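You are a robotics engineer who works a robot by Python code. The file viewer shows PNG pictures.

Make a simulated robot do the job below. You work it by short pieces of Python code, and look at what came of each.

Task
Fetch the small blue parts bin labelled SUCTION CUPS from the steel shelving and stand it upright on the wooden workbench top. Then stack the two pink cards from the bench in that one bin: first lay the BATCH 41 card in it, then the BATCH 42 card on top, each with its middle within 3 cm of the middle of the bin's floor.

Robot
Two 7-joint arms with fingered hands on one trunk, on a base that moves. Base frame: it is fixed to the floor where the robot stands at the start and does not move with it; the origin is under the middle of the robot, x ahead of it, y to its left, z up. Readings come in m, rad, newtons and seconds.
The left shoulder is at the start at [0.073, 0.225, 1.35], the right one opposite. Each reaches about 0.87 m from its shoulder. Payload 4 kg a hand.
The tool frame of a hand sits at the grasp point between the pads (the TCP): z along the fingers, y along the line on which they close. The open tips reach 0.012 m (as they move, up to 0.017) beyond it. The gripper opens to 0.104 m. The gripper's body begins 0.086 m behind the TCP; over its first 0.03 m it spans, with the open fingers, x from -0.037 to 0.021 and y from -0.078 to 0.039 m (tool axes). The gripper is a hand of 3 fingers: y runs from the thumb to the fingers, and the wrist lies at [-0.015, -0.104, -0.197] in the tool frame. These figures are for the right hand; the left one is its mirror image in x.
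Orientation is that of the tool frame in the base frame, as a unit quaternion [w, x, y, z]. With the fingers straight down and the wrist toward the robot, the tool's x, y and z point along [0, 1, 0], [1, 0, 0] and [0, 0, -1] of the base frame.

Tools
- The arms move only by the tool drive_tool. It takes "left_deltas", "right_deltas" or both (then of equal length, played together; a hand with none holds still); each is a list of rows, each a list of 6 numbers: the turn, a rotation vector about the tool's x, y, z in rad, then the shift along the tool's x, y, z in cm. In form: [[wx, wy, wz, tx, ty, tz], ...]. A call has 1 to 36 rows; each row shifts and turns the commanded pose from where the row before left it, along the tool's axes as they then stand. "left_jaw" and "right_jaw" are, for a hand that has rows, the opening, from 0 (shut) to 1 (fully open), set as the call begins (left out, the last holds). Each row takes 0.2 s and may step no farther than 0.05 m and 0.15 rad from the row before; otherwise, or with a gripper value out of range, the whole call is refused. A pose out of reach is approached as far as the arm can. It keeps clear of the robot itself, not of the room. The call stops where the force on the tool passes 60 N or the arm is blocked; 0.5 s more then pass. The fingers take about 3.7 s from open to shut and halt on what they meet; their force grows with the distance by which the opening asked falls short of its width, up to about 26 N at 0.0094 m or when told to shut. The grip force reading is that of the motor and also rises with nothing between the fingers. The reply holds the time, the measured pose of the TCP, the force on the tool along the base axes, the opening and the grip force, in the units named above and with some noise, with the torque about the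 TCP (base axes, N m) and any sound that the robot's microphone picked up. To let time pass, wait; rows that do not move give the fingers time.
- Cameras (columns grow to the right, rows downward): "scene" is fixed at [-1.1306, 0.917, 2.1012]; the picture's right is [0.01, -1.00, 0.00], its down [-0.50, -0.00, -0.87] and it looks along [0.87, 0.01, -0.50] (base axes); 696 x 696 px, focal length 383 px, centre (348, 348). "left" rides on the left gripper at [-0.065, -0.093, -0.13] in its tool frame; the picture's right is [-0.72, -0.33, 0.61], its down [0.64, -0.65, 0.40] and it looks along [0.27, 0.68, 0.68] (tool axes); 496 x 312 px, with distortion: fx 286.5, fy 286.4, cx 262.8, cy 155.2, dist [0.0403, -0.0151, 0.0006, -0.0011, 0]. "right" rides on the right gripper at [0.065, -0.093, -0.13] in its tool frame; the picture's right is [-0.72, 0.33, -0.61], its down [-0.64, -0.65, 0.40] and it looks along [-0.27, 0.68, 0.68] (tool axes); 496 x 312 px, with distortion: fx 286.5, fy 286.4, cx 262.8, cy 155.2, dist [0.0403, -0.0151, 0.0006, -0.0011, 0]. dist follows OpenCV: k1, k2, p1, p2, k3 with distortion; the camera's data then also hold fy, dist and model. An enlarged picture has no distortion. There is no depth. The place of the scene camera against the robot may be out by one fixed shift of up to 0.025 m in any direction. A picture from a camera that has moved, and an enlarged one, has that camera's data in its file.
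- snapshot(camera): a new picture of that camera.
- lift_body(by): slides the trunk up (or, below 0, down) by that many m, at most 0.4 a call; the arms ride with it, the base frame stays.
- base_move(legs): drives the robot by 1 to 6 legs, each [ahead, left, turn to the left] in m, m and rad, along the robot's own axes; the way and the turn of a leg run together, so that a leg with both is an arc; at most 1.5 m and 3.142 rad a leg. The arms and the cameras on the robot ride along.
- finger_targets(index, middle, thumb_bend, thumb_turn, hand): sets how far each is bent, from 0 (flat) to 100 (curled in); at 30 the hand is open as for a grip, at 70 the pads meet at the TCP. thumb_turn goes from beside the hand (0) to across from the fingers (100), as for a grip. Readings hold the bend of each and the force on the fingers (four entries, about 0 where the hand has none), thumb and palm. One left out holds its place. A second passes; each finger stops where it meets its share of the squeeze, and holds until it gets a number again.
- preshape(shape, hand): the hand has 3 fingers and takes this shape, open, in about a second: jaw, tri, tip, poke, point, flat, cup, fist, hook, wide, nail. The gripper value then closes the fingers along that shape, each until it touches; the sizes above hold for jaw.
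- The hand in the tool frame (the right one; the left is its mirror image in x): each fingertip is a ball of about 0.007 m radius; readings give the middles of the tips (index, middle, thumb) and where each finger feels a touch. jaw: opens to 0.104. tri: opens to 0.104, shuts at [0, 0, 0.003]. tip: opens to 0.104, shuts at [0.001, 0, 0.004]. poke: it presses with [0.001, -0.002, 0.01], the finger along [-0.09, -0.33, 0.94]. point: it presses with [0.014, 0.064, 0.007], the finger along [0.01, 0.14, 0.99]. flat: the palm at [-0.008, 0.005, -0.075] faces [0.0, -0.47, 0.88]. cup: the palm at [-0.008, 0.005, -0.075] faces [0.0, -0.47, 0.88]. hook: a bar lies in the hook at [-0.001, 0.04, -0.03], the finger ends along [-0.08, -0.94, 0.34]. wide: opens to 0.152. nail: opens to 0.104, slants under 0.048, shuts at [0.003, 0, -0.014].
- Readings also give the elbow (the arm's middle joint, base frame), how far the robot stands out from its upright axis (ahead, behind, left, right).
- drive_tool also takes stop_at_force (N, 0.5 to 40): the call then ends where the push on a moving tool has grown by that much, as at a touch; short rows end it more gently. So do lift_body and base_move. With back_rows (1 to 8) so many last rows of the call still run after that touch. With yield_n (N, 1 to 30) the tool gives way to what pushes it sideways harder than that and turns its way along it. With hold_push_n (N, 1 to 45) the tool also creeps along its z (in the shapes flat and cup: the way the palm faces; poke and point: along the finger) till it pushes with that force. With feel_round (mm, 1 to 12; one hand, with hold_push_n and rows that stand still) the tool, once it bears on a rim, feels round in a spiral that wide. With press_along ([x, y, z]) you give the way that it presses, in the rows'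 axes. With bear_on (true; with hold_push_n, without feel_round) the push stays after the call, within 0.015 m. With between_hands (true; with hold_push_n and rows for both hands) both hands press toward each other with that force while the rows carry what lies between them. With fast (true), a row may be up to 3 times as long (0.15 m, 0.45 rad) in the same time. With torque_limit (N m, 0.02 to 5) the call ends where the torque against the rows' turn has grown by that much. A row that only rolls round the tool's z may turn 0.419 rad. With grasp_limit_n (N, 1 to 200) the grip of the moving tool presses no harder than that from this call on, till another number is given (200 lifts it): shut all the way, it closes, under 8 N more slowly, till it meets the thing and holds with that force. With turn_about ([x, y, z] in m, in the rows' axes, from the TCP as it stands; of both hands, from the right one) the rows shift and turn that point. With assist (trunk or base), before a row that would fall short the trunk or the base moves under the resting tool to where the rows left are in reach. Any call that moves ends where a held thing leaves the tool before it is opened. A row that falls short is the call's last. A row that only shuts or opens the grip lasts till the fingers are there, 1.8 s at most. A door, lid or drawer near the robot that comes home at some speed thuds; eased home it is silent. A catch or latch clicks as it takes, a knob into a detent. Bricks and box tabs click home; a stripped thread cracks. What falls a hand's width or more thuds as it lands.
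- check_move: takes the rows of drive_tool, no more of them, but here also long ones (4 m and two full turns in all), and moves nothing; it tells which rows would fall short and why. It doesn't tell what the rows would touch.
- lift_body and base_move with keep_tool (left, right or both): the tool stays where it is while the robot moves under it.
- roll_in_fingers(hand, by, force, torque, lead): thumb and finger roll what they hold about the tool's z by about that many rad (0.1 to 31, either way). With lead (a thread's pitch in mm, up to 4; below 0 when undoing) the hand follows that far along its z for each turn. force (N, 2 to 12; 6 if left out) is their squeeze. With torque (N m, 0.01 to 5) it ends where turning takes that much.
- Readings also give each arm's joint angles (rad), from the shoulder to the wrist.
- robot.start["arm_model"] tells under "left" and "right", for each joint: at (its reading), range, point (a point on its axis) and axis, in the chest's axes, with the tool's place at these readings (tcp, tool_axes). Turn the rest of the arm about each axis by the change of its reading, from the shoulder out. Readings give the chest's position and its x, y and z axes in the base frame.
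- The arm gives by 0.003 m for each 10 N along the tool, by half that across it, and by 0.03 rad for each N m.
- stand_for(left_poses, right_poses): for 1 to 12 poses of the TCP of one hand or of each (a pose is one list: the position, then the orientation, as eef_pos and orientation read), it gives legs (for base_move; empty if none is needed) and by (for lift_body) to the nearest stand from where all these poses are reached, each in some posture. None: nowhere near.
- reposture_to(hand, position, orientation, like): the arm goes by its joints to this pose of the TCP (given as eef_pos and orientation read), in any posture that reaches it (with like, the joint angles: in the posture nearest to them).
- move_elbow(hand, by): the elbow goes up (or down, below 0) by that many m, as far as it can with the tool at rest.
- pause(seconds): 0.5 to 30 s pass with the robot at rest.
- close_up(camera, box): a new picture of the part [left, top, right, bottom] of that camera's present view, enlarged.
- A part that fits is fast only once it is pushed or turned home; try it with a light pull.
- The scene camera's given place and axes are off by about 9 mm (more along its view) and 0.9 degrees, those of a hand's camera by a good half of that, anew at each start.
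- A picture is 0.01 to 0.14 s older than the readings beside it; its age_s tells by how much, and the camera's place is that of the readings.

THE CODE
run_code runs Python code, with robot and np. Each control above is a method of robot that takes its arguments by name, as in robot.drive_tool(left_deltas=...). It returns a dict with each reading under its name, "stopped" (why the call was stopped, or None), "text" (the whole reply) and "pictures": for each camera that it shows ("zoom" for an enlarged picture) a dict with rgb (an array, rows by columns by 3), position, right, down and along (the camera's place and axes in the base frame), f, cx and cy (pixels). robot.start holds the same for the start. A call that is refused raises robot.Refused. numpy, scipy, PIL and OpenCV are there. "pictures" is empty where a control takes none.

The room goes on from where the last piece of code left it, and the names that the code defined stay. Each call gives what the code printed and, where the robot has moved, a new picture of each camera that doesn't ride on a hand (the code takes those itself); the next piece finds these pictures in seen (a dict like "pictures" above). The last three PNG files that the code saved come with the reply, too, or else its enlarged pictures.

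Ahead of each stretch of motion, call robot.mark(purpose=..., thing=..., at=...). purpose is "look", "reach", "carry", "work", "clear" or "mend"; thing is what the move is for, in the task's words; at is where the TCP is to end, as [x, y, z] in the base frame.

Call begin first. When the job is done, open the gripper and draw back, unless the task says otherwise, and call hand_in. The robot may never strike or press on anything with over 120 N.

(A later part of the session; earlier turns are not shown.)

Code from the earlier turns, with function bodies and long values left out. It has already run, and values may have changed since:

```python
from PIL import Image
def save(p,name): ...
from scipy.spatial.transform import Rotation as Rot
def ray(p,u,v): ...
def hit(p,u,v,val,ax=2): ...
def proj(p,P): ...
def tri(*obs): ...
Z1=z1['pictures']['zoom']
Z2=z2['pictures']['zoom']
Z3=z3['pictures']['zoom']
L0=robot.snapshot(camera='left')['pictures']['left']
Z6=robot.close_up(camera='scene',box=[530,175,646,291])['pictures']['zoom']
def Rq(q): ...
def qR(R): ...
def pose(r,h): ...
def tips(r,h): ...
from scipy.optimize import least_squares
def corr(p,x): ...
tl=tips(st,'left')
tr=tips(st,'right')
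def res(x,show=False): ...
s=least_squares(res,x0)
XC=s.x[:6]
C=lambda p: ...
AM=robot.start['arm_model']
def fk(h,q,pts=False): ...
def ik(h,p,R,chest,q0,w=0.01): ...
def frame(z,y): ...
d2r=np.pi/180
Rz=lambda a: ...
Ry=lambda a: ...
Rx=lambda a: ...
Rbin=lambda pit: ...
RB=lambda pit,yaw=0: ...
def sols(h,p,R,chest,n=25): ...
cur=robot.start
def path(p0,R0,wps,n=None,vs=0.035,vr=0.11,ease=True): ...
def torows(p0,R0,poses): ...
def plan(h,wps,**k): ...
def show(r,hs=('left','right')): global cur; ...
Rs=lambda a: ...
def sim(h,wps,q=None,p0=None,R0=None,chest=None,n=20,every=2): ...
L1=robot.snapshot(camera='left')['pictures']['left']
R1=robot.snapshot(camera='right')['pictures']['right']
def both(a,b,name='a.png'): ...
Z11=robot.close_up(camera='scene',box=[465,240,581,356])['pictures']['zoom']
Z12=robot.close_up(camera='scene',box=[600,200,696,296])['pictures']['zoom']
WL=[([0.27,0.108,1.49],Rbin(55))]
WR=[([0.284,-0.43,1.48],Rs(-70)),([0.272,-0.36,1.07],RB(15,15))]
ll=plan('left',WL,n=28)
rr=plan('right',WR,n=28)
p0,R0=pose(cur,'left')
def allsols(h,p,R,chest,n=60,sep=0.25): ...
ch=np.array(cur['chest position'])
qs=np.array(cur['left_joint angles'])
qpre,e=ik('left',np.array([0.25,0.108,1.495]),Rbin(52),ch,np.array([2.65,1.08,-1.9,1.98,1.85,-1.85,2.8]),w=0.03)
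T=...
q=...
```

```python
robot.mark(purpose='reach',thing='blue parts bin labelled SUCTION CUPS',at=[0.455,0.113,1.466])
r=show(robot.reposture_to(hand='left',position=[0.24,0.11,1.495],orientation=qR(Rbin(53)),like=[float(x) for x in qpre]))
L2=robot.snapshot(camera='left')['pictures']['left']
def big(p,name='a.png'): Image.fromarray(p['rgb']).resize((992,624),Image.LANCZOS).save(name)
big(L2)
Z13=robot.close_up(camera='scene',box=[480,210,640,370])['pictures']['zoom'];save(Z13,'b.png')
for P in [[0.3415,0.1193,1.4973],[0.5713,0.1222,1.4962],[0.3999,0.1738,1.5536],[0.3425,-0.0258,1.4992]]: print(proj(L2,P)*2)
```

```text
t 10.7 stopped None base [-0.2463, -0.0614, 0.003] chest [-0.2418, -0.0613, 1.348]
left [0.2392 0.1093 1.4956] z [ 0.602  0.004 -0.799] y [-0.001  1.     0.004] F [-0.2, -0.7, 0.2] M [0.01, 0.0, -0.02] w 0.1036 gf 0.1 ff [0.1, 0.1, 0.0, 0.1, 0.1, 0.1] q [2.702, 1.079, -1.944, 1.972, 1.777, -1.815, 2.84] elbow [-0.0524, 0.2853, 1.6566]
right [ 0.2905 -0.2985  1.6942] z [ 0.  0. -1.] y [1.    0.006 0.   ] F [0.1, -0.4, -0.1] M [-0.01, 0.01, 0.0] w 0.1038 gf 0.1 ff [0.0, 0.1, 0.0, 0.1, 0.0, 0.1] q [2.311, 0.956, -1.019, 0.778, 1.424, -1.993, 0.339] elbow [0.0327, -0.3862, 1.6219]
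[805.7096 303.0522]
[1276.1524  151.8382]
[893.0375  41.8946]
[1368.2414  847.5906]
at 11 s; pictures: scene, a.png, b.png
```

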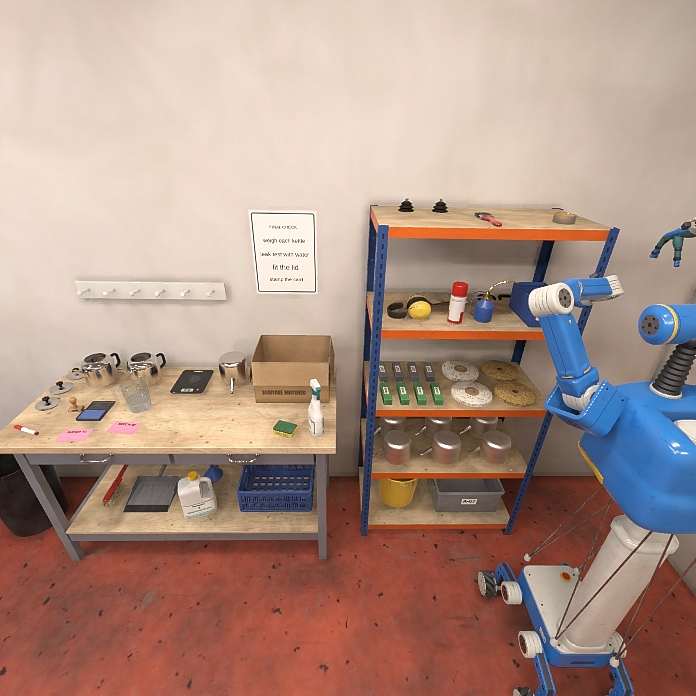

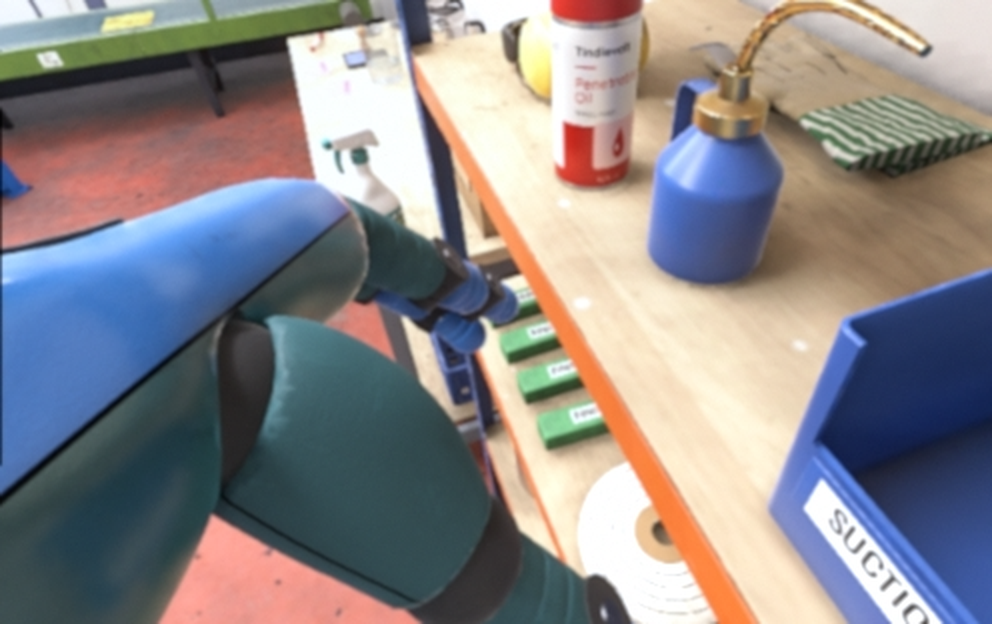

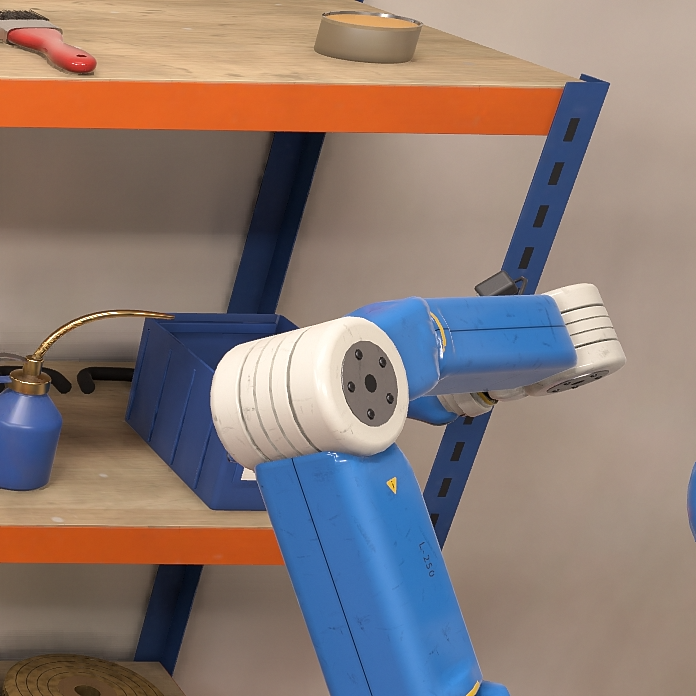

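```python
def corrh(p,x):
    q=dict(p);A=np.c_[p['right'],p['down'],p['along']];B=A@Rot.from_rotvec(x[:3]).as_matrix()
    q['right'],q['down'],q['along']=B.T;q['position']=np.array(p['position'])+A@x[3:6];return q
KN=[('s',Z6,58,647,tl[2],2),('s',Z6,376,447.5,tr[2],2),('s',Z6,300,407,tr[1],2),
    ('s',Z12,380,407,np.array([0.2884+.0575,-0.2982+.0068,1.6927]),3),('s',Z12,559,470,np.array([0.2884-.0588,-0.2987,1.693]),3),
    ('l',L0,500/2,303/2,tl[0],1.5),('l',L0,467/2,334/2,tl[1],1.5),
    ('r',R1,552/2,(904-624)/2,np.array([0.2884+.0575,-0.2982+.0068,1.6927]),1.5),('r',R1,585/2,(935-624)/2,np.array([0.2884+.0596,-0.2982-.0107,1.6913]),1.5)]
PT={'spout':[('s',Z11,331,257,1.5),('l',L0,527/2,368/2,1),('l',L1,366/2,176/2,1),('l',L2,928/2,50/2,1.5)],
 'BLtop':[('s',Z11,292,252,2),('l',L0,552/2,166/2,1),('l',L1,422/2,88/2,1)],
 'FLtop':[('s',Z11,421,365,2),('l',L0,762/2,435/2,1.5),('l',L1,488/2,209/2,1.5),('l',L2,844/2,321/2,1.5)],
 'FLin':[('s',Z11,439,366,1.5),('l',L0,787/2,423/2,1),('l',L1,500/2,200/2,1),('l',L2,863/2,345/2,1.5)],
 'FLbot':[('s',Z11,381,522,2),('l',L0,845/2,487/2,1.5),('l',L1,582/2,277/2,1),('l',L2,768/2,510/2,1.5)],
 'labT':[('s',Z1,387,436,1.5),('l',L0,852/2,450/2,1),('l',L1,561/2,234/2,1),('l',L2,823/2,478/2,1.5)],
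 'labB':[('s',Z1,379,466,1.5),('l',L0,864/2,463/2,1),('l',L1,577/2,249/2,1),('l',L2,804/2,508/2,1.5)],
 'FRtop':[('s',Z1,581,354,2),('l',L1,644/2,53/2,1.5)],
 'FRbot':[('s',Z1,527,507,2),('l',L1,711/2,160/2,1.5)]}
def cam(k,p,x): return corr(p,x[:6]) if k=='s' else corrh(p,x[13:19] if k=='l' else x[19:25])
XX=np.r_[s.x,np.zeros(12)] if hasattr(s,'x') else None
def BA():
    global XX,XC,PTS
    names=list(PT)
    P0=np.concatenate([tri(*[(cam(k,p,XX),u,v) for k,p,u,v,w in PT[n]])[0] for n in names])
    def f(x):
        r=list(res(x[:13]))
        for k,p,u,v,P,w in KN[3:]: r+=list((proj(cam(k,p,x),P)-[u,v])/w)
        for i,n in enumerate(names):
            for k,p,u,v,w in PT[n]: r+=list((proj(cam(k,p,x),x[25+3*i:28+3*i])-[u,v])/w)
        for o in (13,19): r+=list(x[o:o+3]/0.008)+list(x[o+3:o+6]/0.004)
        return np.array(r)
    so=least_squares(f,np.r_[XX,P0],loss='soft_l1',x_scale=0.01)
    XX=so.x[:25];XC=XX[:6];PTS={n:so.x[25+3*i:28+3*i] for i,n in enumerate(names)}
    print(XX[:13],'\nL',XX[13:19],'R',XX[19:25],'rms',np.sqrt((so.fun**2).mean()),'max',np.abs(so.fun).max())
    for n in names: print(n,PTS[n])
BA()
CL=lambda p:corrh(p,XX[13:19]);CR=lambda p:corrh(p,XX[19:25])
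```

```text
[-0.0196 -0.0072 -0.0115  0.0017 -0.0047 -0.009   0.0159  0.3207  0.7849 -0.1141  1.7984  0.4471  0.1033] 
L [ 0.0076  0.0029 -0.0027 -0.0033 -0.0035  0.0052] R [-0.0016  0.0006 -0.      0.0009  0.0024  0.0004] rms 0.48738355029175656 max 1.636413318109297
spout [0.4054 0.1719 1.554 ]
BLtop [0.578  0.1196 1.4965]
FLtop [0.3488 0.1171 1.496 ]
FLin [0.3466 0.1062 1.4966]
FLbot [0.3507 0.1122 1.3743]
labT [0.3456 0.0954 1.4332]
labB [0.3451 0.0954 1.4095]
FRtop [ 0.3494 -0.0286  1.4983]
FRbot [ 0.3557 -0.0292  1.3734]
at 11 s; pictures: none, as the robot has not moved
```

```python
ll=plan('left',[([0.36,0.111,1.478],Rbin(53)),([0.463,0.112,1.463],Rbin(53))],n=26);rr=plan('right',WR,n=26)
c=robot.check_move(left_deltas=ll,right_deltas=rr)['text'];print(c)
if 'every row' in c:
    r=show(robot.drive_tool(left_deltas=ll,right_deltas=rr,left_jaw=0.38,right_jaw=0.3))
    L3=robot.snapshot(camera='left')['pictures']['left'];big(L3)
    Z13=robot.close_up(camera='scene',box=[480,230,600,350])['pictures']['zoom'];save(Z13,'b.png')
```

```text
left rows 26 max step 0.93 turn 0.0
right rows 26 max step 3.22 turn 0.139
every row is in reach
left fingertips at the last pose, as now bent (base frame): [[0.47, 0.17, 1.464], [0.457, 0.171, 1.453], [0.465, 0.053, 1.462]]
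right fingertips at the last pose, as now bent (base frame): [[0.262, -0.367, 1.014], [0.258, -0.351, 1.013], [0.289, -0.354, 1.127]]
t 17.2 stopped None base [-0.2463, -0.0614, 0.003] chest [-0.2411, -0.0629, 1.3489]
left [0.464  0.111  1.4622] z [ 0.599 -0.005 -0.8  ] y [-0.     1.    -0.006] F [-0.4, -0.7, 0.3] M [0.0, -0.01, 0.0] w 0.0393 gf 0.0 ff [0.0, 0.1, 0.0, 0.1, 0.0, 0.0] q [2.307, 0.724, -2.0, 1.203, 1.573, -1.569, 2.505] elbow [0.0689, 0.2013, 1.6001]
right [ 0.2716 -0.3595  1.0711] z [ 0.933  0.251 -0.258] y [-0.249 -0.065 -0.966] F [-0.6, -0.5, -0.2] M [0.01, 0.02, 0.01] w 0.0305 gf 0.1 ff [0.0, 0.1, 0.0, 0.0, 0.0, 0.1] q [1.107, 1.653, -1.663, 2.313, 0.51, -0.604, -1.868] elbow [-0.0674, -0.5875, 1.406]
  > left joints allow a turn about the tool's z of: [1.92, -0.873]
  > right joints allow a turn about the tool's z of: [0.524, -2.443]
at 17 s; pictures: scene, a.png, b.png
```

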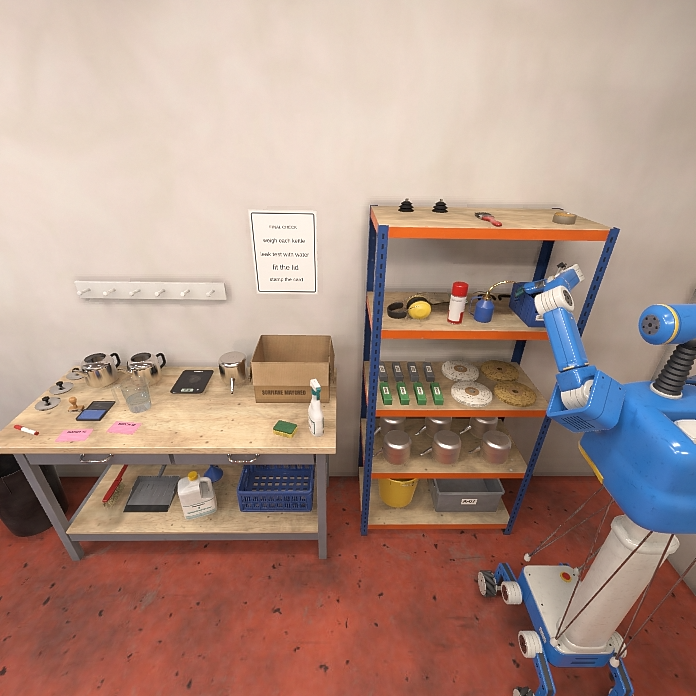

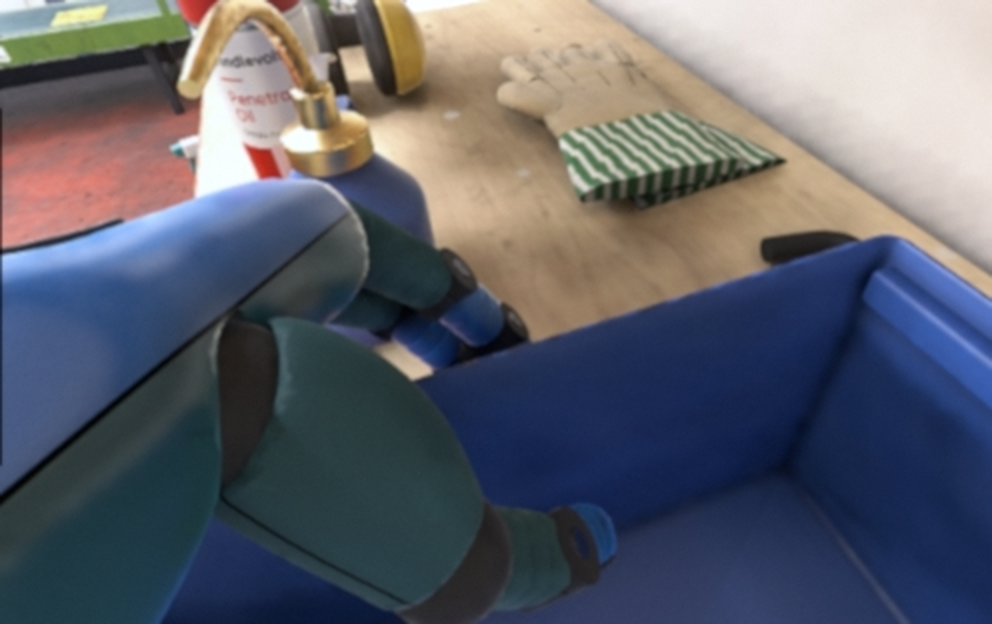

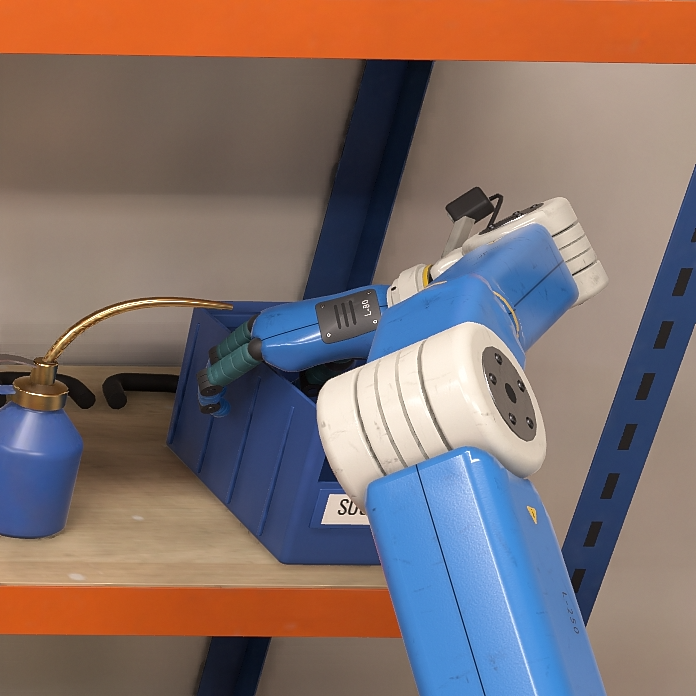

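```python
r=show(robot.drive_tool(left_deltas=[[0,0,0,0,0,0]]*9,left_jaw=0.0),['left']);print(r['left_fingertips'],r['left_bend'])
```

```text
t 21.8 stopped None base [-0.2463, -0.0614, 0.003] chest [-0.2415, -0.0638, 1.3494]
left [0.4637 0.1114 1.4618] z [ 0.599 -0.003 -0.8  ] y [-0.001  1.    -0.004] F [0.9, 0.6, -0.6] M [0.0, -0.01, 0.04] w 0.0038 gf 25.8 ff [13.7, 8.3, 0.0, 0.1, 22.0, 0.1] q [2.309, 0.726, -2.0, 1.21, 1.571, -1.569, 2.506] elbow [0.0703, 0.2015, 1.5998]
  > left_mean force: [-0.04, -0.03, 0.13]
  > left_touch: [[-0.0057, 0.0052, 0.0028], [0.0123, 0.0054, 0.0027], [0.0002, 0.002, 0.0011]]
  > right_mean force: [-0.07, 0.05, -0.02]
  > left joints allow a turn about the tool's z of: [1.92, -0.873]
[[-0.0054, 0.0086, 0.0021], [0.0125, 0.0085, 0.0029], [0.0004, -0.0033, 0.0007]] [70.0, 69.0, 73.0, 100.0]
at 22 s; pictures: scene
```

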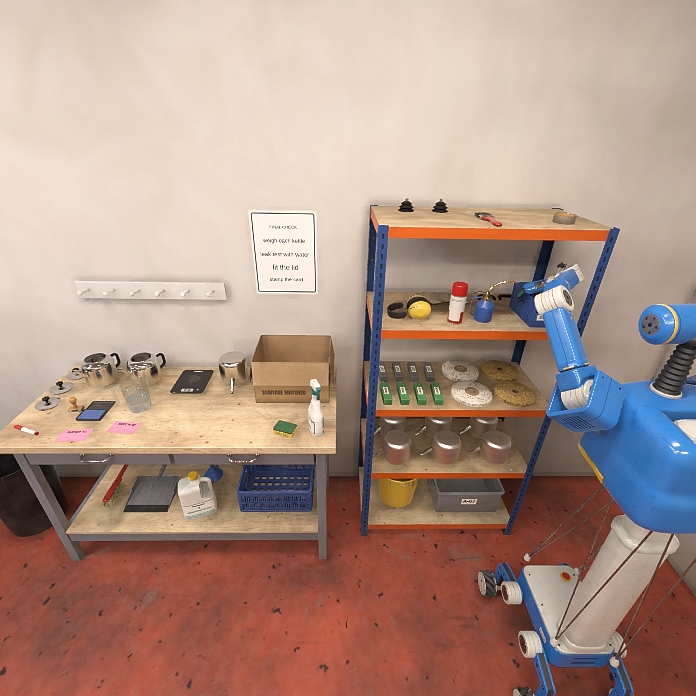

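```python
L4=robot.snapshot(camera='left')['pictures']['left'];grip0=pose(cur,'left')
robot.mark(purpose='carry',thing='blue parts bin labelled SUCTION CUPS',at=[0.235,1.68,0.99])
r=show(robot.drive_tool(left_deltas=plan('left',[([0.461,0.108,1.494],Rbin(53))],n=6)+[[0]*6]*2),['left']);print(r['left_fingertips'],r['left_bend'])
L5=robot.snapshot(camera='left')['pictures']['left'];both(L4,L5)
Z14=robot.close_up(camera='scene',box=[480,230,600,350])['pictures']['zoom'];save(Z14,'b.png')
```

```text
left rows 6 max step 0.77 turn 0.001
t 23.5 stopped None base [-0.2463, -0.0614, 0.003] chest [-0.2412, -0.0637, 1.3494]
left [0.4617 0.1085 1.4962] z [ 0.603 -0.001 -0.798] y [0.004 1.    0.001] F [-0.3, 0.2, -3.5] M [0.15, 0.04, 0.01] w 0.0039 gf 25.9 ff [11.6, 11.3, 0.0, 0.0, 23.5, 0.0] q [2.332, 0.707, -1.976, 1.126, 1.573, -1.611, 2.435] elbow [0.0679, 0.1917, 1.6072]
  > left_mean force: [-0.09, 0.35, -3.12]
  > left_touch: [[-0.0021, 0.0033, 0.0022], [0.0139, 0.0061, 0.0062], [0.0014, 0.0007, 0.0001]]
  > right_mean force: [0.06, 0.48, 0.3]
  > left joints allow a turn about the tool's z of: [1.92, -0.698]
[[-0.0029, 0.0082, 0.0023], [0.0118, 0.0096, 0.0029], [0.0009, -0.0045, 0.0024]] [70.0, 68.0, 72.0, 100.0]
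at 24 s; pictures: scene, a.png, b.png
```

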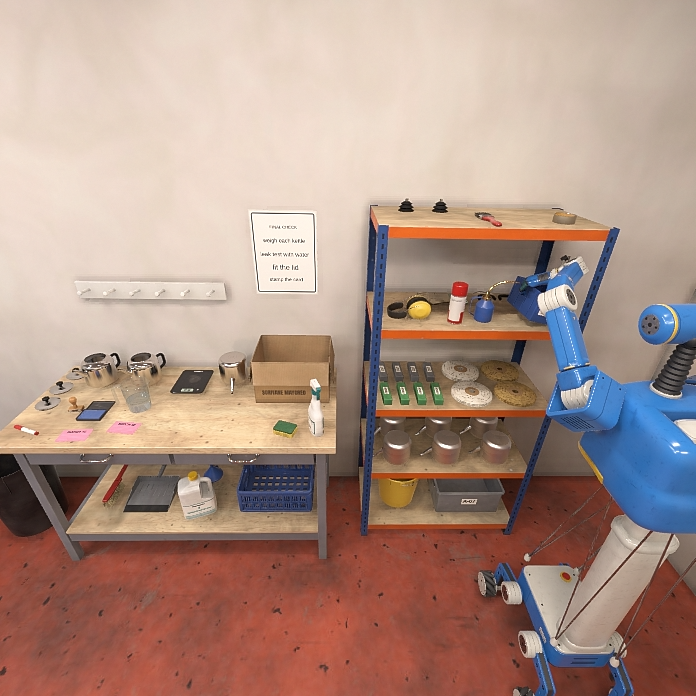

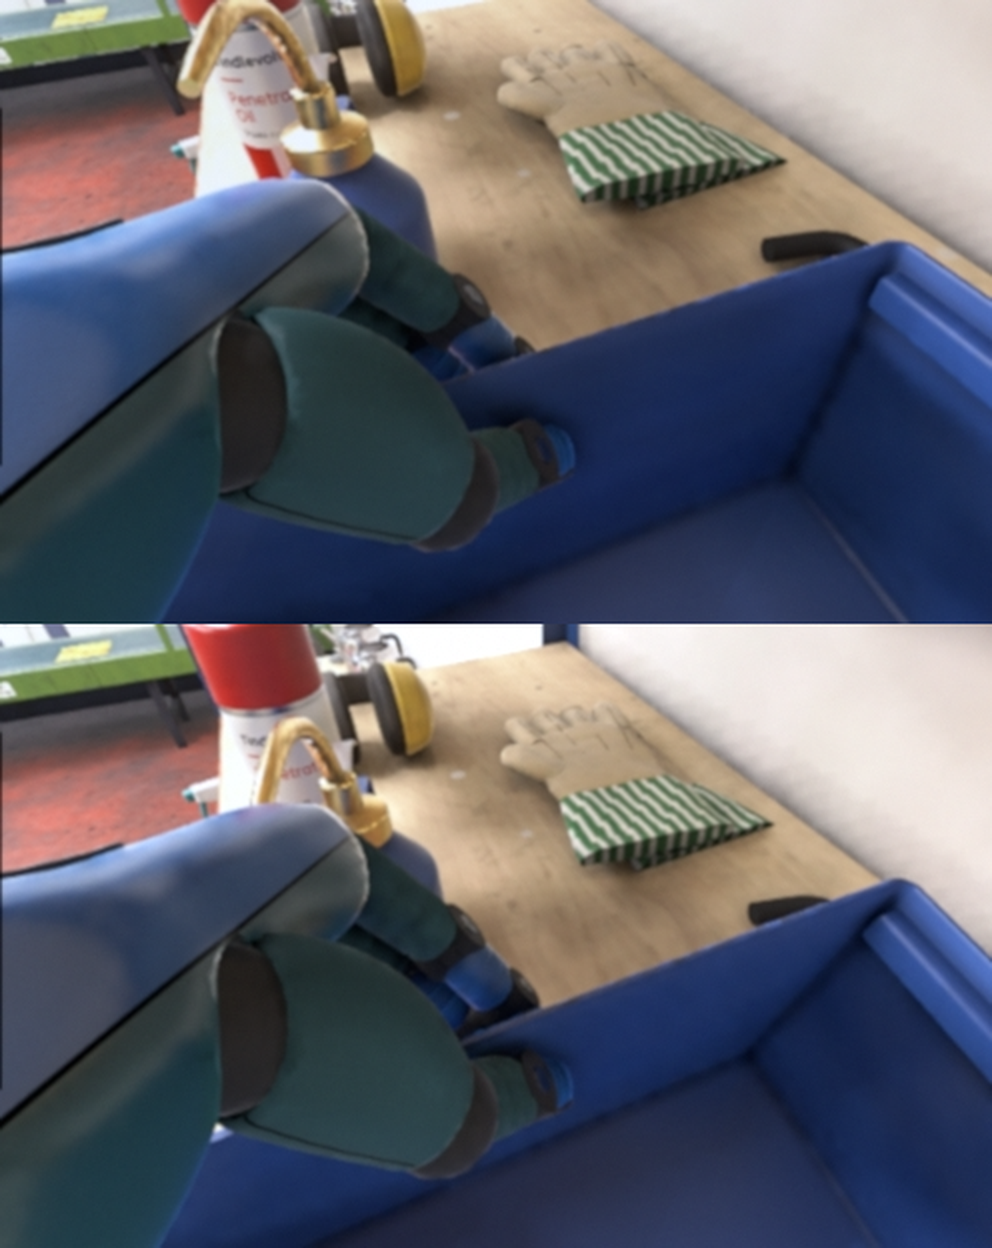

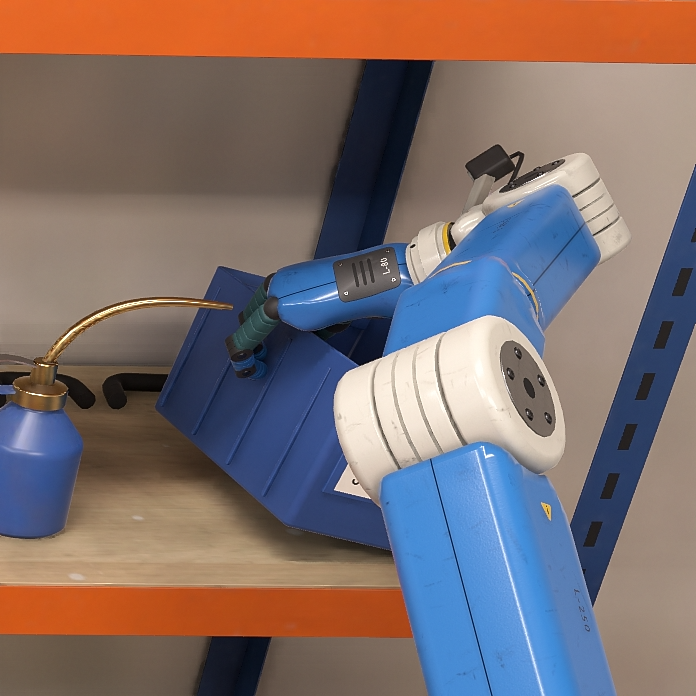

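```python
c11=C(Z11)
BLbot=hit(c11,262,399,1.374);print(BLbot)
BIN=dict(PTS);BIN['BLbot']=BLbot;BIN['BRbot']=BLbot+BIN['FRbot']-BIN['FLbot'];BIN['BRtop']=BIN['BLtop']+BIN['FRtop']-BIN['FLtop'];BIN.pop('spout')
BIN['BLfloor']=hit(CL(L3),784/2,470/2,1.377);print(BIN['BLfloor'])
BIN['grip']=np.array([0.464,0.116,1.461])
O=(BIN['FLbot']+BIN['BRbot'])/2;O[2]=1.374
BIN={k:v-O for k,v in BIN.items()}
def fitbin(obs,fix=[],x0=None,verbose=True):
    def f(x):
        R=Rot.from_rotvec(x[:3]).as_matrix();r=[]
        for p,u,v,n,w in obs: r+=list((proj(p,R@BIN[n]+x[3:])-[u,v])/w)
        for n,P,w in fix: r+=list((R@BIN[n]+x[3:]-P)/w)
        return np.array(r)
    so=least_squares(f,np.r_[0,0,0,O] if x0 is None else x0);x=so.x;R=Rot.from_rotvec(x[:3]).as_matrix()
    print('rot deg',x[:3]/d2r,'pos',x[3:],'res',so.fun.round(1))
    if verbose:
        for n in ['FLbot','FRbot','BLbot','BRbot','FRtop','BRtop','BLtop']: print(n,R@BIN[n]+x[3:])
    return R,x[3:]
c14=C(Z14);p,R=pose(cur,'left')
Rb,pb=fitbin([(c14,220,266,'BLtop',2),(c14,156,408,'BLbot',2),(c14,286,527,'FLbot',2),(c14,333,491,'labB',2),(CL(L5),897/2,(878-624)/2,'BLtop',2),(CL(L5),749/2,(1053-624)/2,'BLfloor',2)],[('grip',p+R@[0.001,0.002,0.002],0.003)])
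```

```text
[0.5754 0.1163 1.374 ]
[0.572 0.113 1.377]
rot deg [13.4355 -0.0627  2.8317] pos [0.4626 0.0603 1.3918] res [-0.8 -0.4 -0.6 -0.7 -0.  -0.2 -0.   0.5  0.7 -0.1 -0.6  1.4 -1.4 -0.  -0.2]
FLbot [0.3445 0.1213 1.4073]
FRbot [ 0.3565 -0.0157  1.3736]
BLbot [0.5688 0.1363 1.4095]
BRbot [ 0.5807 -0.0006  1.3758]
FRtop [ 0.3507 -0.0444  1.4952]
BRtop [ 0.5794 -0.0308  1.4978]
BLtop [0.5718 0.1112 1.5294]
at 24 s; pictures: none, as the robot has not moved
```

```python
print('wrist top',hit(c14,585,153,0.33,0),hit(c14,585,153,0.36,0))
r=show(robot.drive_tool(left_deltas=plan('left',[([0.455,0.108,1.510],Rx(-4)@Rbin(53)),([0.41,0.108,1.516],Rx(-9)@Rbin(53))],n=8)+[[0]*6]*2),['left']);print(r['left_fingertips'],r['left_bend'])
L6=robot.snapshot(camera='left')['pictures']['left'];big(L6)
Z15=robot.close_up(camera='scene',box=[480,230,600,350])['pictures']['zoom'];save(Z15,'b.png')
```

```text
wrist top [ 0.33   -0.001   1.6913] [ 0.36   -0.0198  1.683 ]
left rows 8 max step 1.24 turn 0.034
t 25.6 stopped None base [-0.2463, -0.0614, 0.003] chest [-0.2415, -0.0633, 1.349]
left [0.4089 0.1091 1.5163] z [ 0.601 -0.124 -0.79 ] y [-0.001  0.988 -0.156] F [0.6, -0.6, -3.4] M [0.2, 0.08, 0.0] w 0.0041 gf 26.0 ff [11.7, 11.8, 0.1, 0.1, 23.8, 0.1] q [2.419, 0.871, -1.923, 1.323, 1.677, -1.639, 2.536] elbow [0.0302, 0.2371, 1.6255]
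  > left_mean force: [0.03, -0.45, -3.32]
  > left_touch: [[-0.0026, 0.0039, 0.0028], [0.0152, 0.0064, 0.0087], [0.0014, 0.0001, 0.0017]]
  > right_mean force: [0.01, 0.1, 0.04]
  > left joints allow a turn about the tool's z of: [2.094, -1.047]
[[-0.0029, 0.0082, 0.0023], [0.0118, 0.0096, 0.0029], [0.0009, -0.0045, 0.0024]] [71.0, 68.0, 72.0, 100.0]
at 26 s; pictures: scene, a.png, b.png
```

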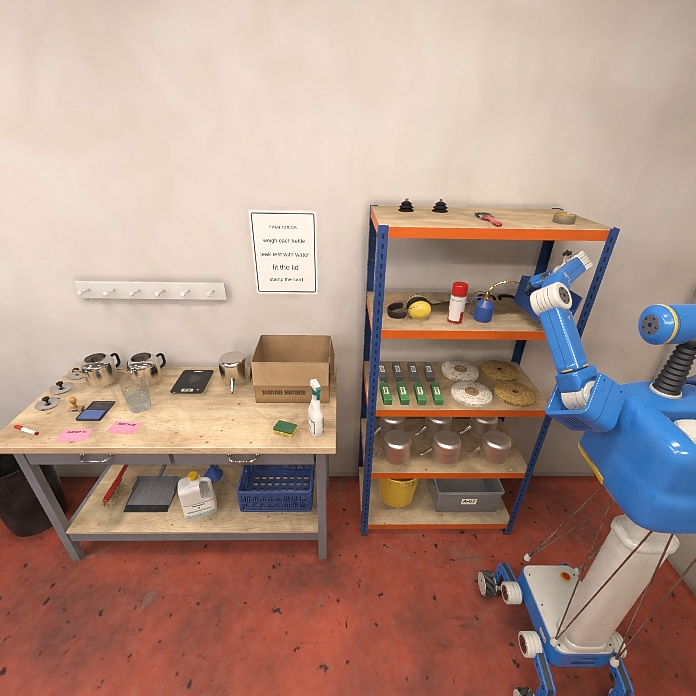

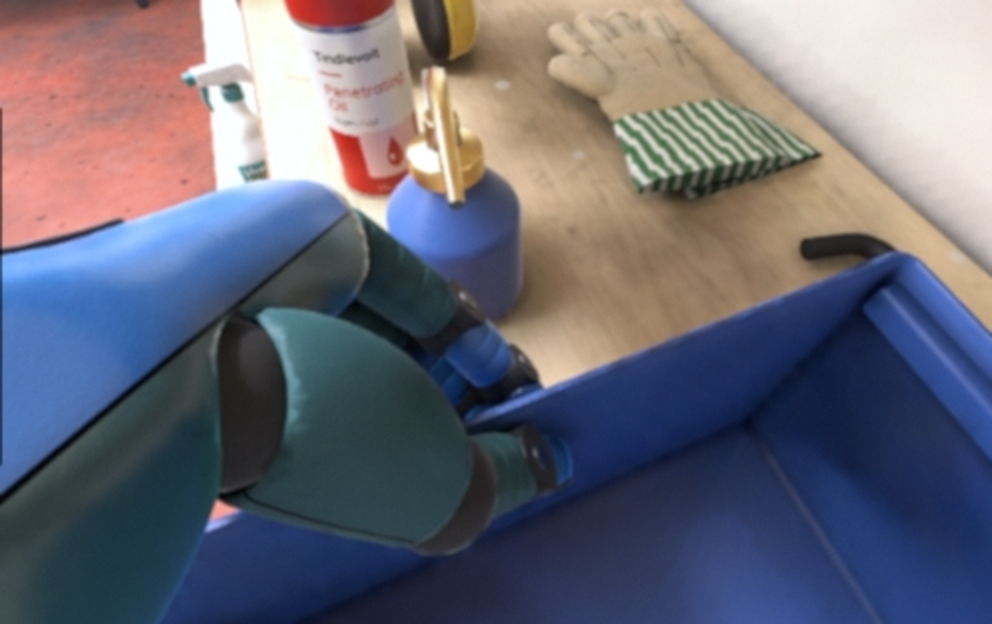

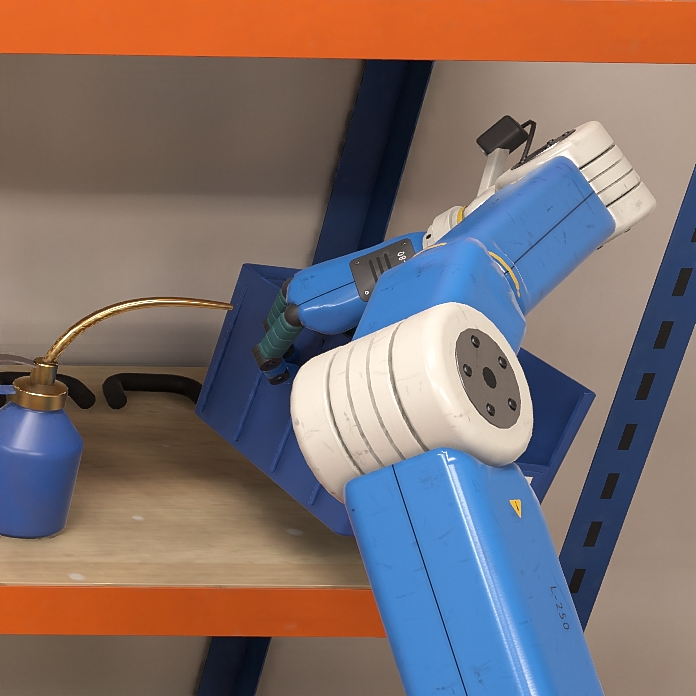

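```python
c15=C(Z15);p,R=pose(cur,'left')
Rb,pb=fitbin([(c15,243,263,'BLtop',2),(c15,195,413,'BLbot',2),(c15,336,532,'FLbot',2),(c15,596,394,'FRtop',2),(CL(L6),900/2,250/2,'BLtop',2),(CL(L6),749/2,421/2,'BLfloor',2)],[('grip',p+R@[0.001,0.002,0.002],0.003)])
```

```text
rot deg [6.5468 0.1401 3.0032] pos [0.4112 0.0495 1.418 ] res [ 0.   0.1 -0.4 -0.6  0.3  1.  -0.5 -0.5  1.1 -0.1 -1.2  0.5 -1.   0.2 -0.4]
FLbot [0.2929 0.1116 1.4261]
FRbot [ 0.3053 -0.0284  1.4091]
BLbot [0.5171 0.1275 1.4264]
BRbot [ 0.5295 -0.0125  1.4094]
FRtop [ 0.2995 -0.0423  1.5332]
BRtop [ 0.5283 -0.0278  1.5341]
BLtop [0.5202 0.1169 1.5485]
at 26 s; pictures: none, as the robot has not moved
```

```python
for P,uv in [(L2,(10,195)),(L2,(0,235)),(L2,(0,115)),(L2,(215,112)),(L2,(150,610)),(L2,(330,610)),(L6,(0,0)),(L6,(0,235)),(L6,(150,210))]:
    print(uv,hit(CL(P),uv[0]/2,uv[1]/2,0))
c3=C(Z3);print('spray',hit(c3,628,290,0.9),'trash',hit(c3,55,490,0))
```

```text
(10, 195) [-1.6369  3.562   0.    ]
(0, 235) [-1.5783  3.1455  0.    ]
(0, 115) [-1.9918  4.773   0.    ]
(215, 112) [-0.6096  4.1917  0.    ]
(150, 610) [-0.6485  0.924   0.    ]
(330, 610) [-0.1858  0.7473  0.    ]
(0, 0) [-1.3782  4.4683  0.    ]
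(0, 235) [-1.0397  2.2872  0.    ]
(150, 210) [-0.4962  2.2507  0.    ]
spray [0.1757 1.0289 0.9   ] trash [0.2827 2.7364 0.    ]
at 26 s; pictures: none, as the robot has not moved
```

```python
r=show(robot.drive_tool(left_deltas=plan('left',[([0.33,0.115,1.516],Rx(-11)@Rbin(53))],n=7)),['left'])
if r['stopped'] is None:
    r=show(robot.base_move(legs=[[-0.22,0,0],[0,1.5,0]]));print(r['left_fingertips'],r['left_bend'])
L7=robot.snapshot(camera='left')['pictures']['left'];R2=robot.snapshot(camera='right')['pictures']['right'];both(L7,R2)
```

```text
left rows 7 max step 1.52 turn 0.007
t 27.4 stopped None base [-0.2463, -0.0614, 0.003] chest [-0.2414, -0.062, 1.3497]
left [0.3292 0.1142 1.5167] z [ 0.6   -0.153 -0.785] y [ 0.001  0.982 -0.191] F [-0.9, -0.2, -2.8] M [0.21, 0.03, -0.01] w 0.0042 gf 26.4 ff [10.2, 12.5, 0.0, 0.0, 22.9, 0.0] q [2.536, 1.045, -1.902, 1.637, 1.737, -1.696, 2.686] elbow [-0.0119, 0.2809, 1.6391]
  > left_touch: [[-0.0048, 0.0028, 0.0032], [0.0148, 0.0065, 0.0087], [0.0011, -0.0001, 0.001]]
  > left joints allow a turn about the tool's z of: [2.094, -0.873]
t 35.9 stopped None base [-0.4564, 1.4161, -0.021] chest [-0.4544, 1.4196, 1.3484]
left [0.1232 1.5787 1.5161] z [ 0.595 -0.175 -0.785] y [ 0.029  0.98  -0.196] F [-0.5, 0.2, -3.7] M [0.2, 0.02, -0.03] w 0.0041 gf 25.4 ff [11.2, 12.1, 0.0, 0.0, 23.4, 0.0] q [2.536, 1.044, -1.902, 1.637, 1.737, -1.696, 2.686] elbow [-0.2162, 1.7502, 1.6403]
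right [0.0516 1.1062 1.0724] z [ 0.94   0.223 -0.257] y [-0.251 -0.059 -0.966] F [-0.3, 0.5, 0.6] M [-0.03, 0.01, -0.02] w 0.0305 gf 0.0 ff [0.1, 0.1, 0.1, 0.1, 0.0, 0.0] q [1.107, 1.653, -1.663, 2.311, 0.51, -0.604, -1.868] elbow [-0.2916, 0.8845, 1.406]
  > left_touch: [[-0.0051, 0.0035, 0.0039], [0.0143, 0.006, 0.0083], [-0.0012, -0.0004, 0.0011]]
[[-0.0057, 0.0074, 0.0024], [0.0101, 0.0104, 0.0029], [-0.0001, -0.0037, 0.0022]] [70.0, 68.0, 72.0, 100.0]
at 36 s; pictures: scene, a.png
```

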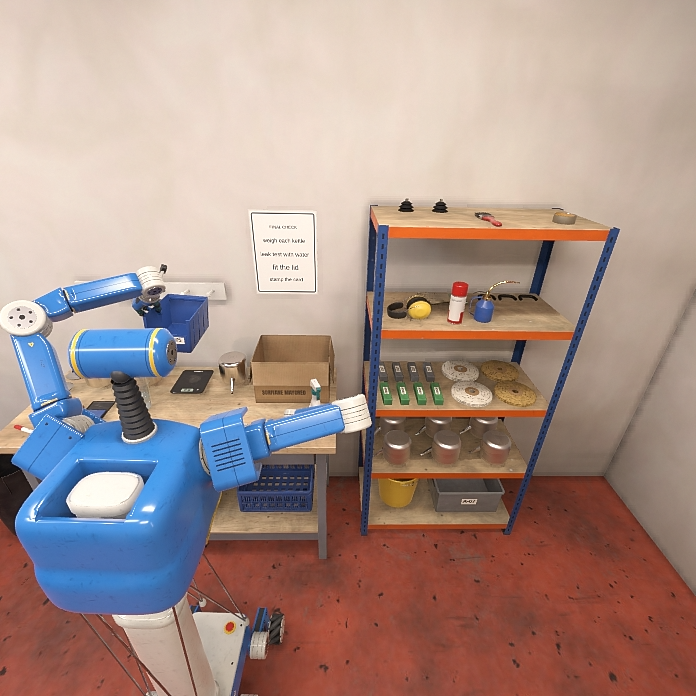

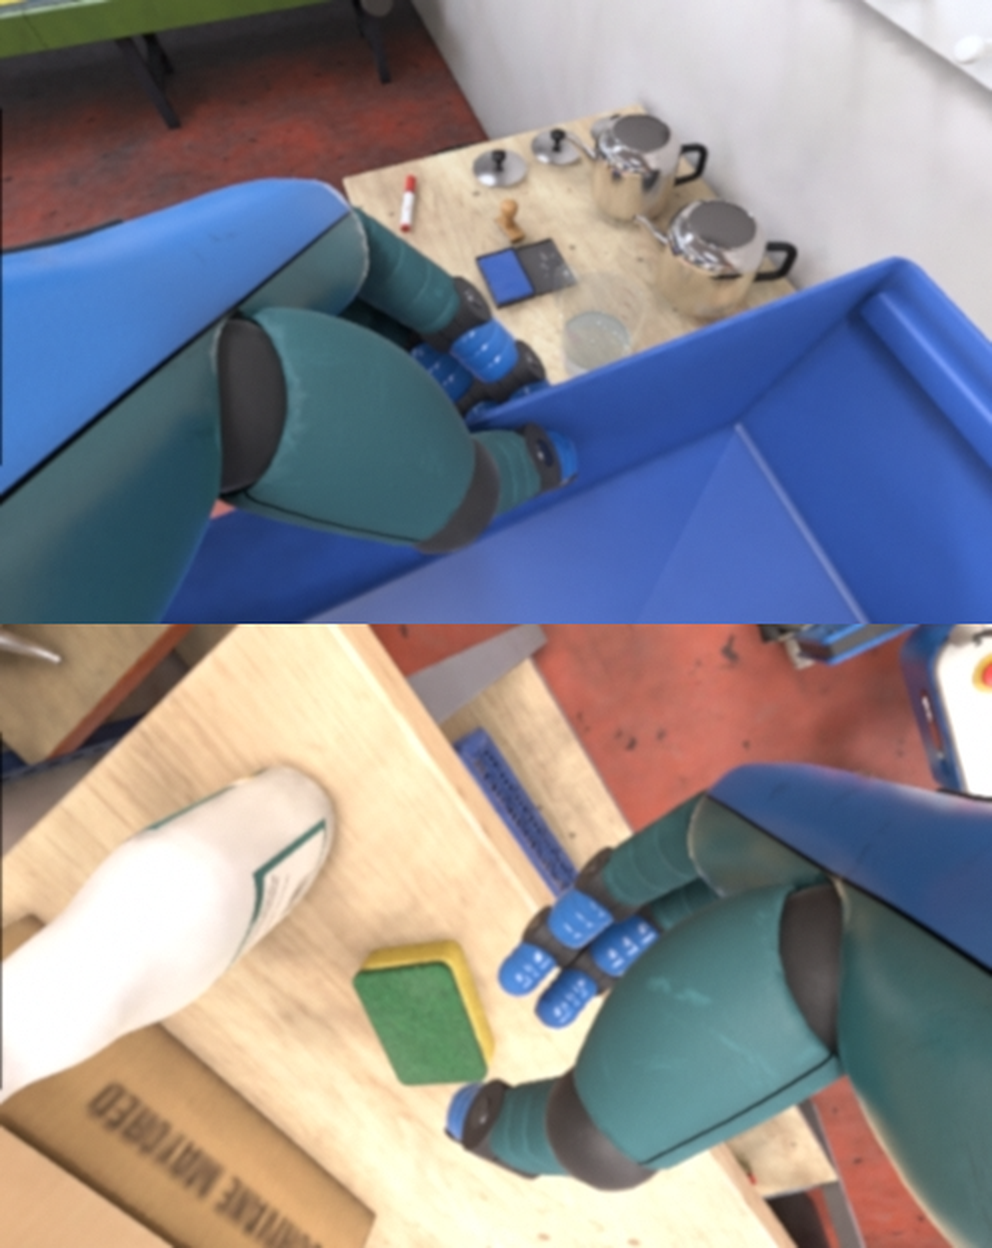

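```python
c2=C(Z2);c3=C(Z3)
print('pad FL',tri((c2,206,282),(CL(L7),476/2,258/2)))
print('pad FR',tri((c2,347,283),(CL(L7),497/2,305/2)))
print('marker',tri((c3,28,271),(CL(L7),412/2,177/2)))
print('box',tri((c3,508,224),(CR(R2),375/2,(1218-624)/2)))
print('corner L',hit(CL(L7),343/2,178/2,0.9))
print('edge R',hit(CR(R2),340/2,2/2,0.9),hit(CR(R2),530/2,(905-624)/2,0.9),hit(CR(R2),778/2,(1245-624)/2,0.9))
Z16=robot.close_up(camera='scene',box=[110,250,226,366])['pictures']['zoom'];save(Z16,'b.png')
for t in tips(cur,'left'): print(proj(C(Z16),t))
print(proj(C(Z16),L7['position']))
```

```text
pad FL (array([0.2498, 2.1406, 0.9199]), [np.float64(0.0020913449430717125), np.float64(0.0020913449430720365)])
pad FR (array([0.2508, 2.0324, 0.9203]), [np.float64(0.0041638372047480485), np.float64(0.004163837204748686)])
marker (array([0.2002, 2.3841, 0.9125]), [np.float64(0.0003587787518836576), np.float64(0.00035877875188434534)])
box (array([0.3999, 1.3448, 0.9085]), [np.float64(7.70629882800854e-05), np.float64(7.706298828021366e-05)])
corner L [0.0766 2.4415 0.9   ]
edge R [0.0936 0.9677 0.9   ] [0.0957 1.1396 0.9   ] [0.0879 1.5048 0.9   ]
[272.3651 374.6553]
[264.9721 398.9649]
[288.3491 379.8634]
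[306.5915 140.5131]
at 36 s; pictures: b.png
```

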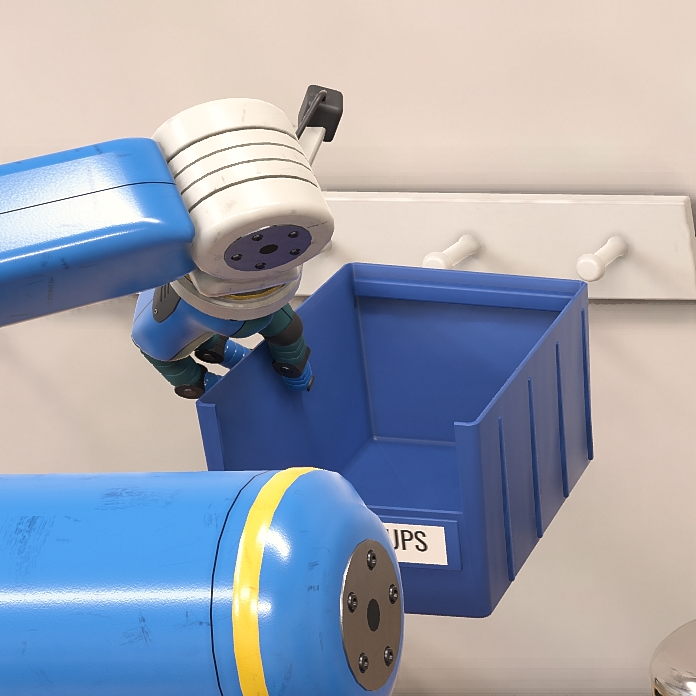

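```python
c16=C(Z16);p,R=pose(cur,'left')
Rb,pb=fitbin([(c16,347,263,'BLtop',3),(c16,587,281,'BRtop',3),(c16,477,423,'FRtop',3),(c16,196,402,'FLtop',3),(c16,488,617,'FRbot',3),(c16,593,458,'BRbot',4),(CL(L7),900/2,256/2,'BLtop',4),(CL(L7),737/2,424/2,'BLfloor',4)],[('grip',p+R@[0.001,0.002,0.002],0.003)],x0=np.r_[0,0,0,0.12,1.5,1.42])
Rrel=Rb.T@R   # tool in bin frame
Rplace=Rz(1)@Rx(1.5)@Rrel
print(Rot.from_matrix(Rplace@Rbin(53).T).as_rotvec()/d2r)
WL=[([0.18,1.66,1.33],Rplace),([0.232,1.70,1.08],Rplace),([0.232,1.70,1.018],Rplace)]
q=sim('left',WL,n=14)
ll=plan('left',WL,n=26);print(robot.check_move(left_deltas=ll)['text'])
```

```text
rot deg [6.0622 2.8213 2.9167] pos [0.1242 1.5132 1.4191] res [-0.9  0.2 -1.8  0.6 -1.  -0.2  0.2 -0.   1.1  0.2 -1.1  0.7  2.5  0.8  0.5  0.4 -0.  -1.4 -0.1]
FLbot [0.0063 1.5752 1.432 ]
FRbot [0.0181 1.4351 1.4158]
BLbot [0.2303 1.5913 1.4218]
BRbot [0.2421 1.4512 1.4055]
FRtop [0.0182 1.4224 1.5402]
BRtop [0.2467 1.437  1.5303]
BLtop [0.239  1.582  1.5436]
[-15.7798  -2.3804  -3.961 ]
0 [0.13 1.59 1.5 ] [ 2.48  1.04 -1.87  1.64  1.71 -1.67  2.69] e 0.0 elbow [-0.21  1.76  1.63]
2 [0.15 1.62 1.44] [ 2.33  1.16 -1.85  1.78  1.57 -1.57  2.76] e 0.0 elbow [-0.2  1.8  1.6]
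4 [0.17 1.65 1.36] [ 2.13  1.24 -1.82  1.87  1.4  -1.44  2.83] e 0.0 elbow [-0.19  1.83  1.55]
6 [0.19 1.67 1.28] [ 1.89  1.25 -1.77  1.89  1.21 -1.35  2.89] e 0.0 elbow [-0.17  1.85  1.51]
8 [0.22 1.69 1.19] [ 1.64  1.2  -1.69  1.82  1.03 -1.28  2.93] e 0.0 elbow [-0.14  1.86  1.45]
10 [0.23 1.7  1.11] [ 1.38  1.12 -1.57  1.72  0.85 -1.24  2.95] e 0.0 elbow [-0.13  1.86  1.38]
12 [0.23 1.7  1.03] [ 1.13  1.02 -1.42  1.62  0.66 -1.22  2.94] e 0.0 elbow [-0.13  1.85  1.31]
13 [0.23 1.7  1.02] [ 1.04  0.99 -1.33  1.59  0.61 -1.24  2.91] e 0.0 elbow [-0.14  1.85  1.29]
left rows 26 max step 2.24 turn 0.01
every row is in reach
left fingertips at the last pose, as now bent (base frame): [[0.239, 1.706, 1.017], [0.227, 1.706, 1.007], [0.233, 1.694, 1.018]]
at 36 s; pictures: scene
```

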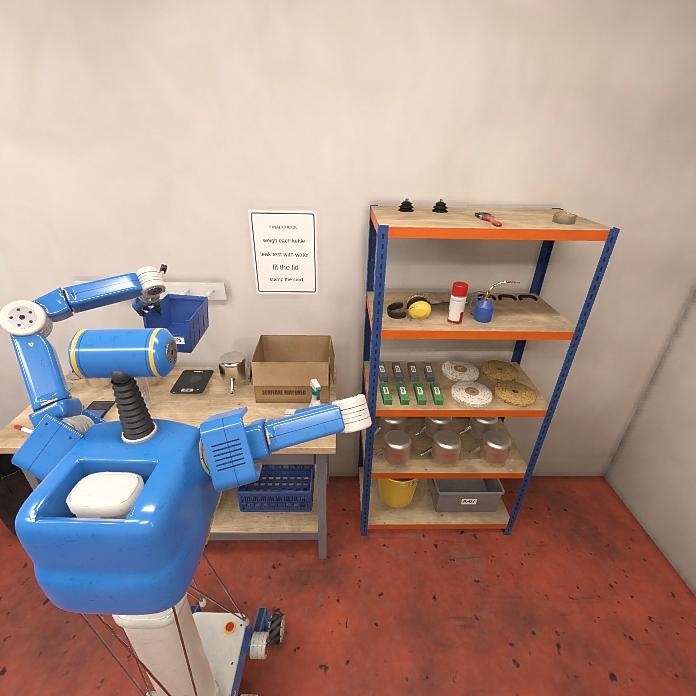

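```python
robot.mark(purpose='carry',thing='blue parts bin labelled SUCTION CUPS',at=[0.232,1.70,0.99])
ll=plan('left',WL,n=22)
r=show(robot.drive_tool(left_deltas=ll),['left'])
if r['stopped'] is None:
    r=show(robot.drive_tool(left_deltas=plan('left',[([0.232,1.70,0.98],Rx(1.5)@Rplace)],n=13,ease=False),stop_at_force=3.5),['left'])
L8=robot.snapshot(camera='left')['pictures']['left'];R3=robot.snapshot(camera='right')['pictures']['right'];both(L8,R3)
Z17=robot.close_up(camera='scene',box=[110,350,226,466])['pictures']['zoom'];save(Z17,'b.png')
```

```text
left rows 22 max step 2.68 turn 0.012
t 41.4 stopped None base [-0.4564, 1.4156, -0.021] chest [-0.4538, 1.4157, 1.3486]
left [0.2324 1.6993 1.0184] z [ 0.625 -0.253 -0.738] y [ 0.076  0.961 -0.265] F [-0.9, 0.6, -3.4] M [0.22, -0.01, 0.04] w 0.0035 gf 26.1 ff [11.4, 11.8, 0.0, 0.0, 23.3, 0.1] q [1.164, 1.044, -1.52, 1.623, 0.663, -1.18, 3.014] elbow [-0.124, 1.8432, 1.3223]
  > left_touch: [[-0.0048, 0.0044, 0.0036], [0.0154, 0.0069, 0.0073], [-0.0002, 0.0015, 0.0009]]
  > left joints allow a turn about the tool's z of: [2.094, -2.793]
left rows 13 max step 0.3 turn 0.002
t 43.0 stopped stopped in row 5 (left hand): the force on the tool changed by as much as was asked; the commanded pose now lies on the row's line, as far along as the tool got base [-0.4564, 1.4156, -0.021] chest [-0.4554, 1.4147, 1.3482]
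left [0.2316 1.6984 1.0114] z [ 0.624 -0.251 -0.74 ] y [ 0.075  0.962 -0.263] F [0.0, -0.3, 0.4] M [0.21, 0.03, -0.01] w 0.003 gf 26.1 ff [13.6, 10.6, 0.1, 0.1, 24.5, 0.1] q [1.066, 1.021, -1.4, 1.604, 0.613, -1.213, 2.96] elbow [-0.1323, 1.848, 1.2997]
  > left_touch: [[-0.0073, 0.0052, 0.0043], [0.0146, 0.0058, 0.0074], [-0.0046, 0.0017, 0.0009]]
  > left joints allow a turn about the tool's z of: [2.094, -2.793]
  > stopped in row 5 (left hand): the force on the tool changed by as much as was asked; the commanded pose now lies on the row's line, as far along as the tool got
at 43 s; pictures: scene, a.png, b.png
```

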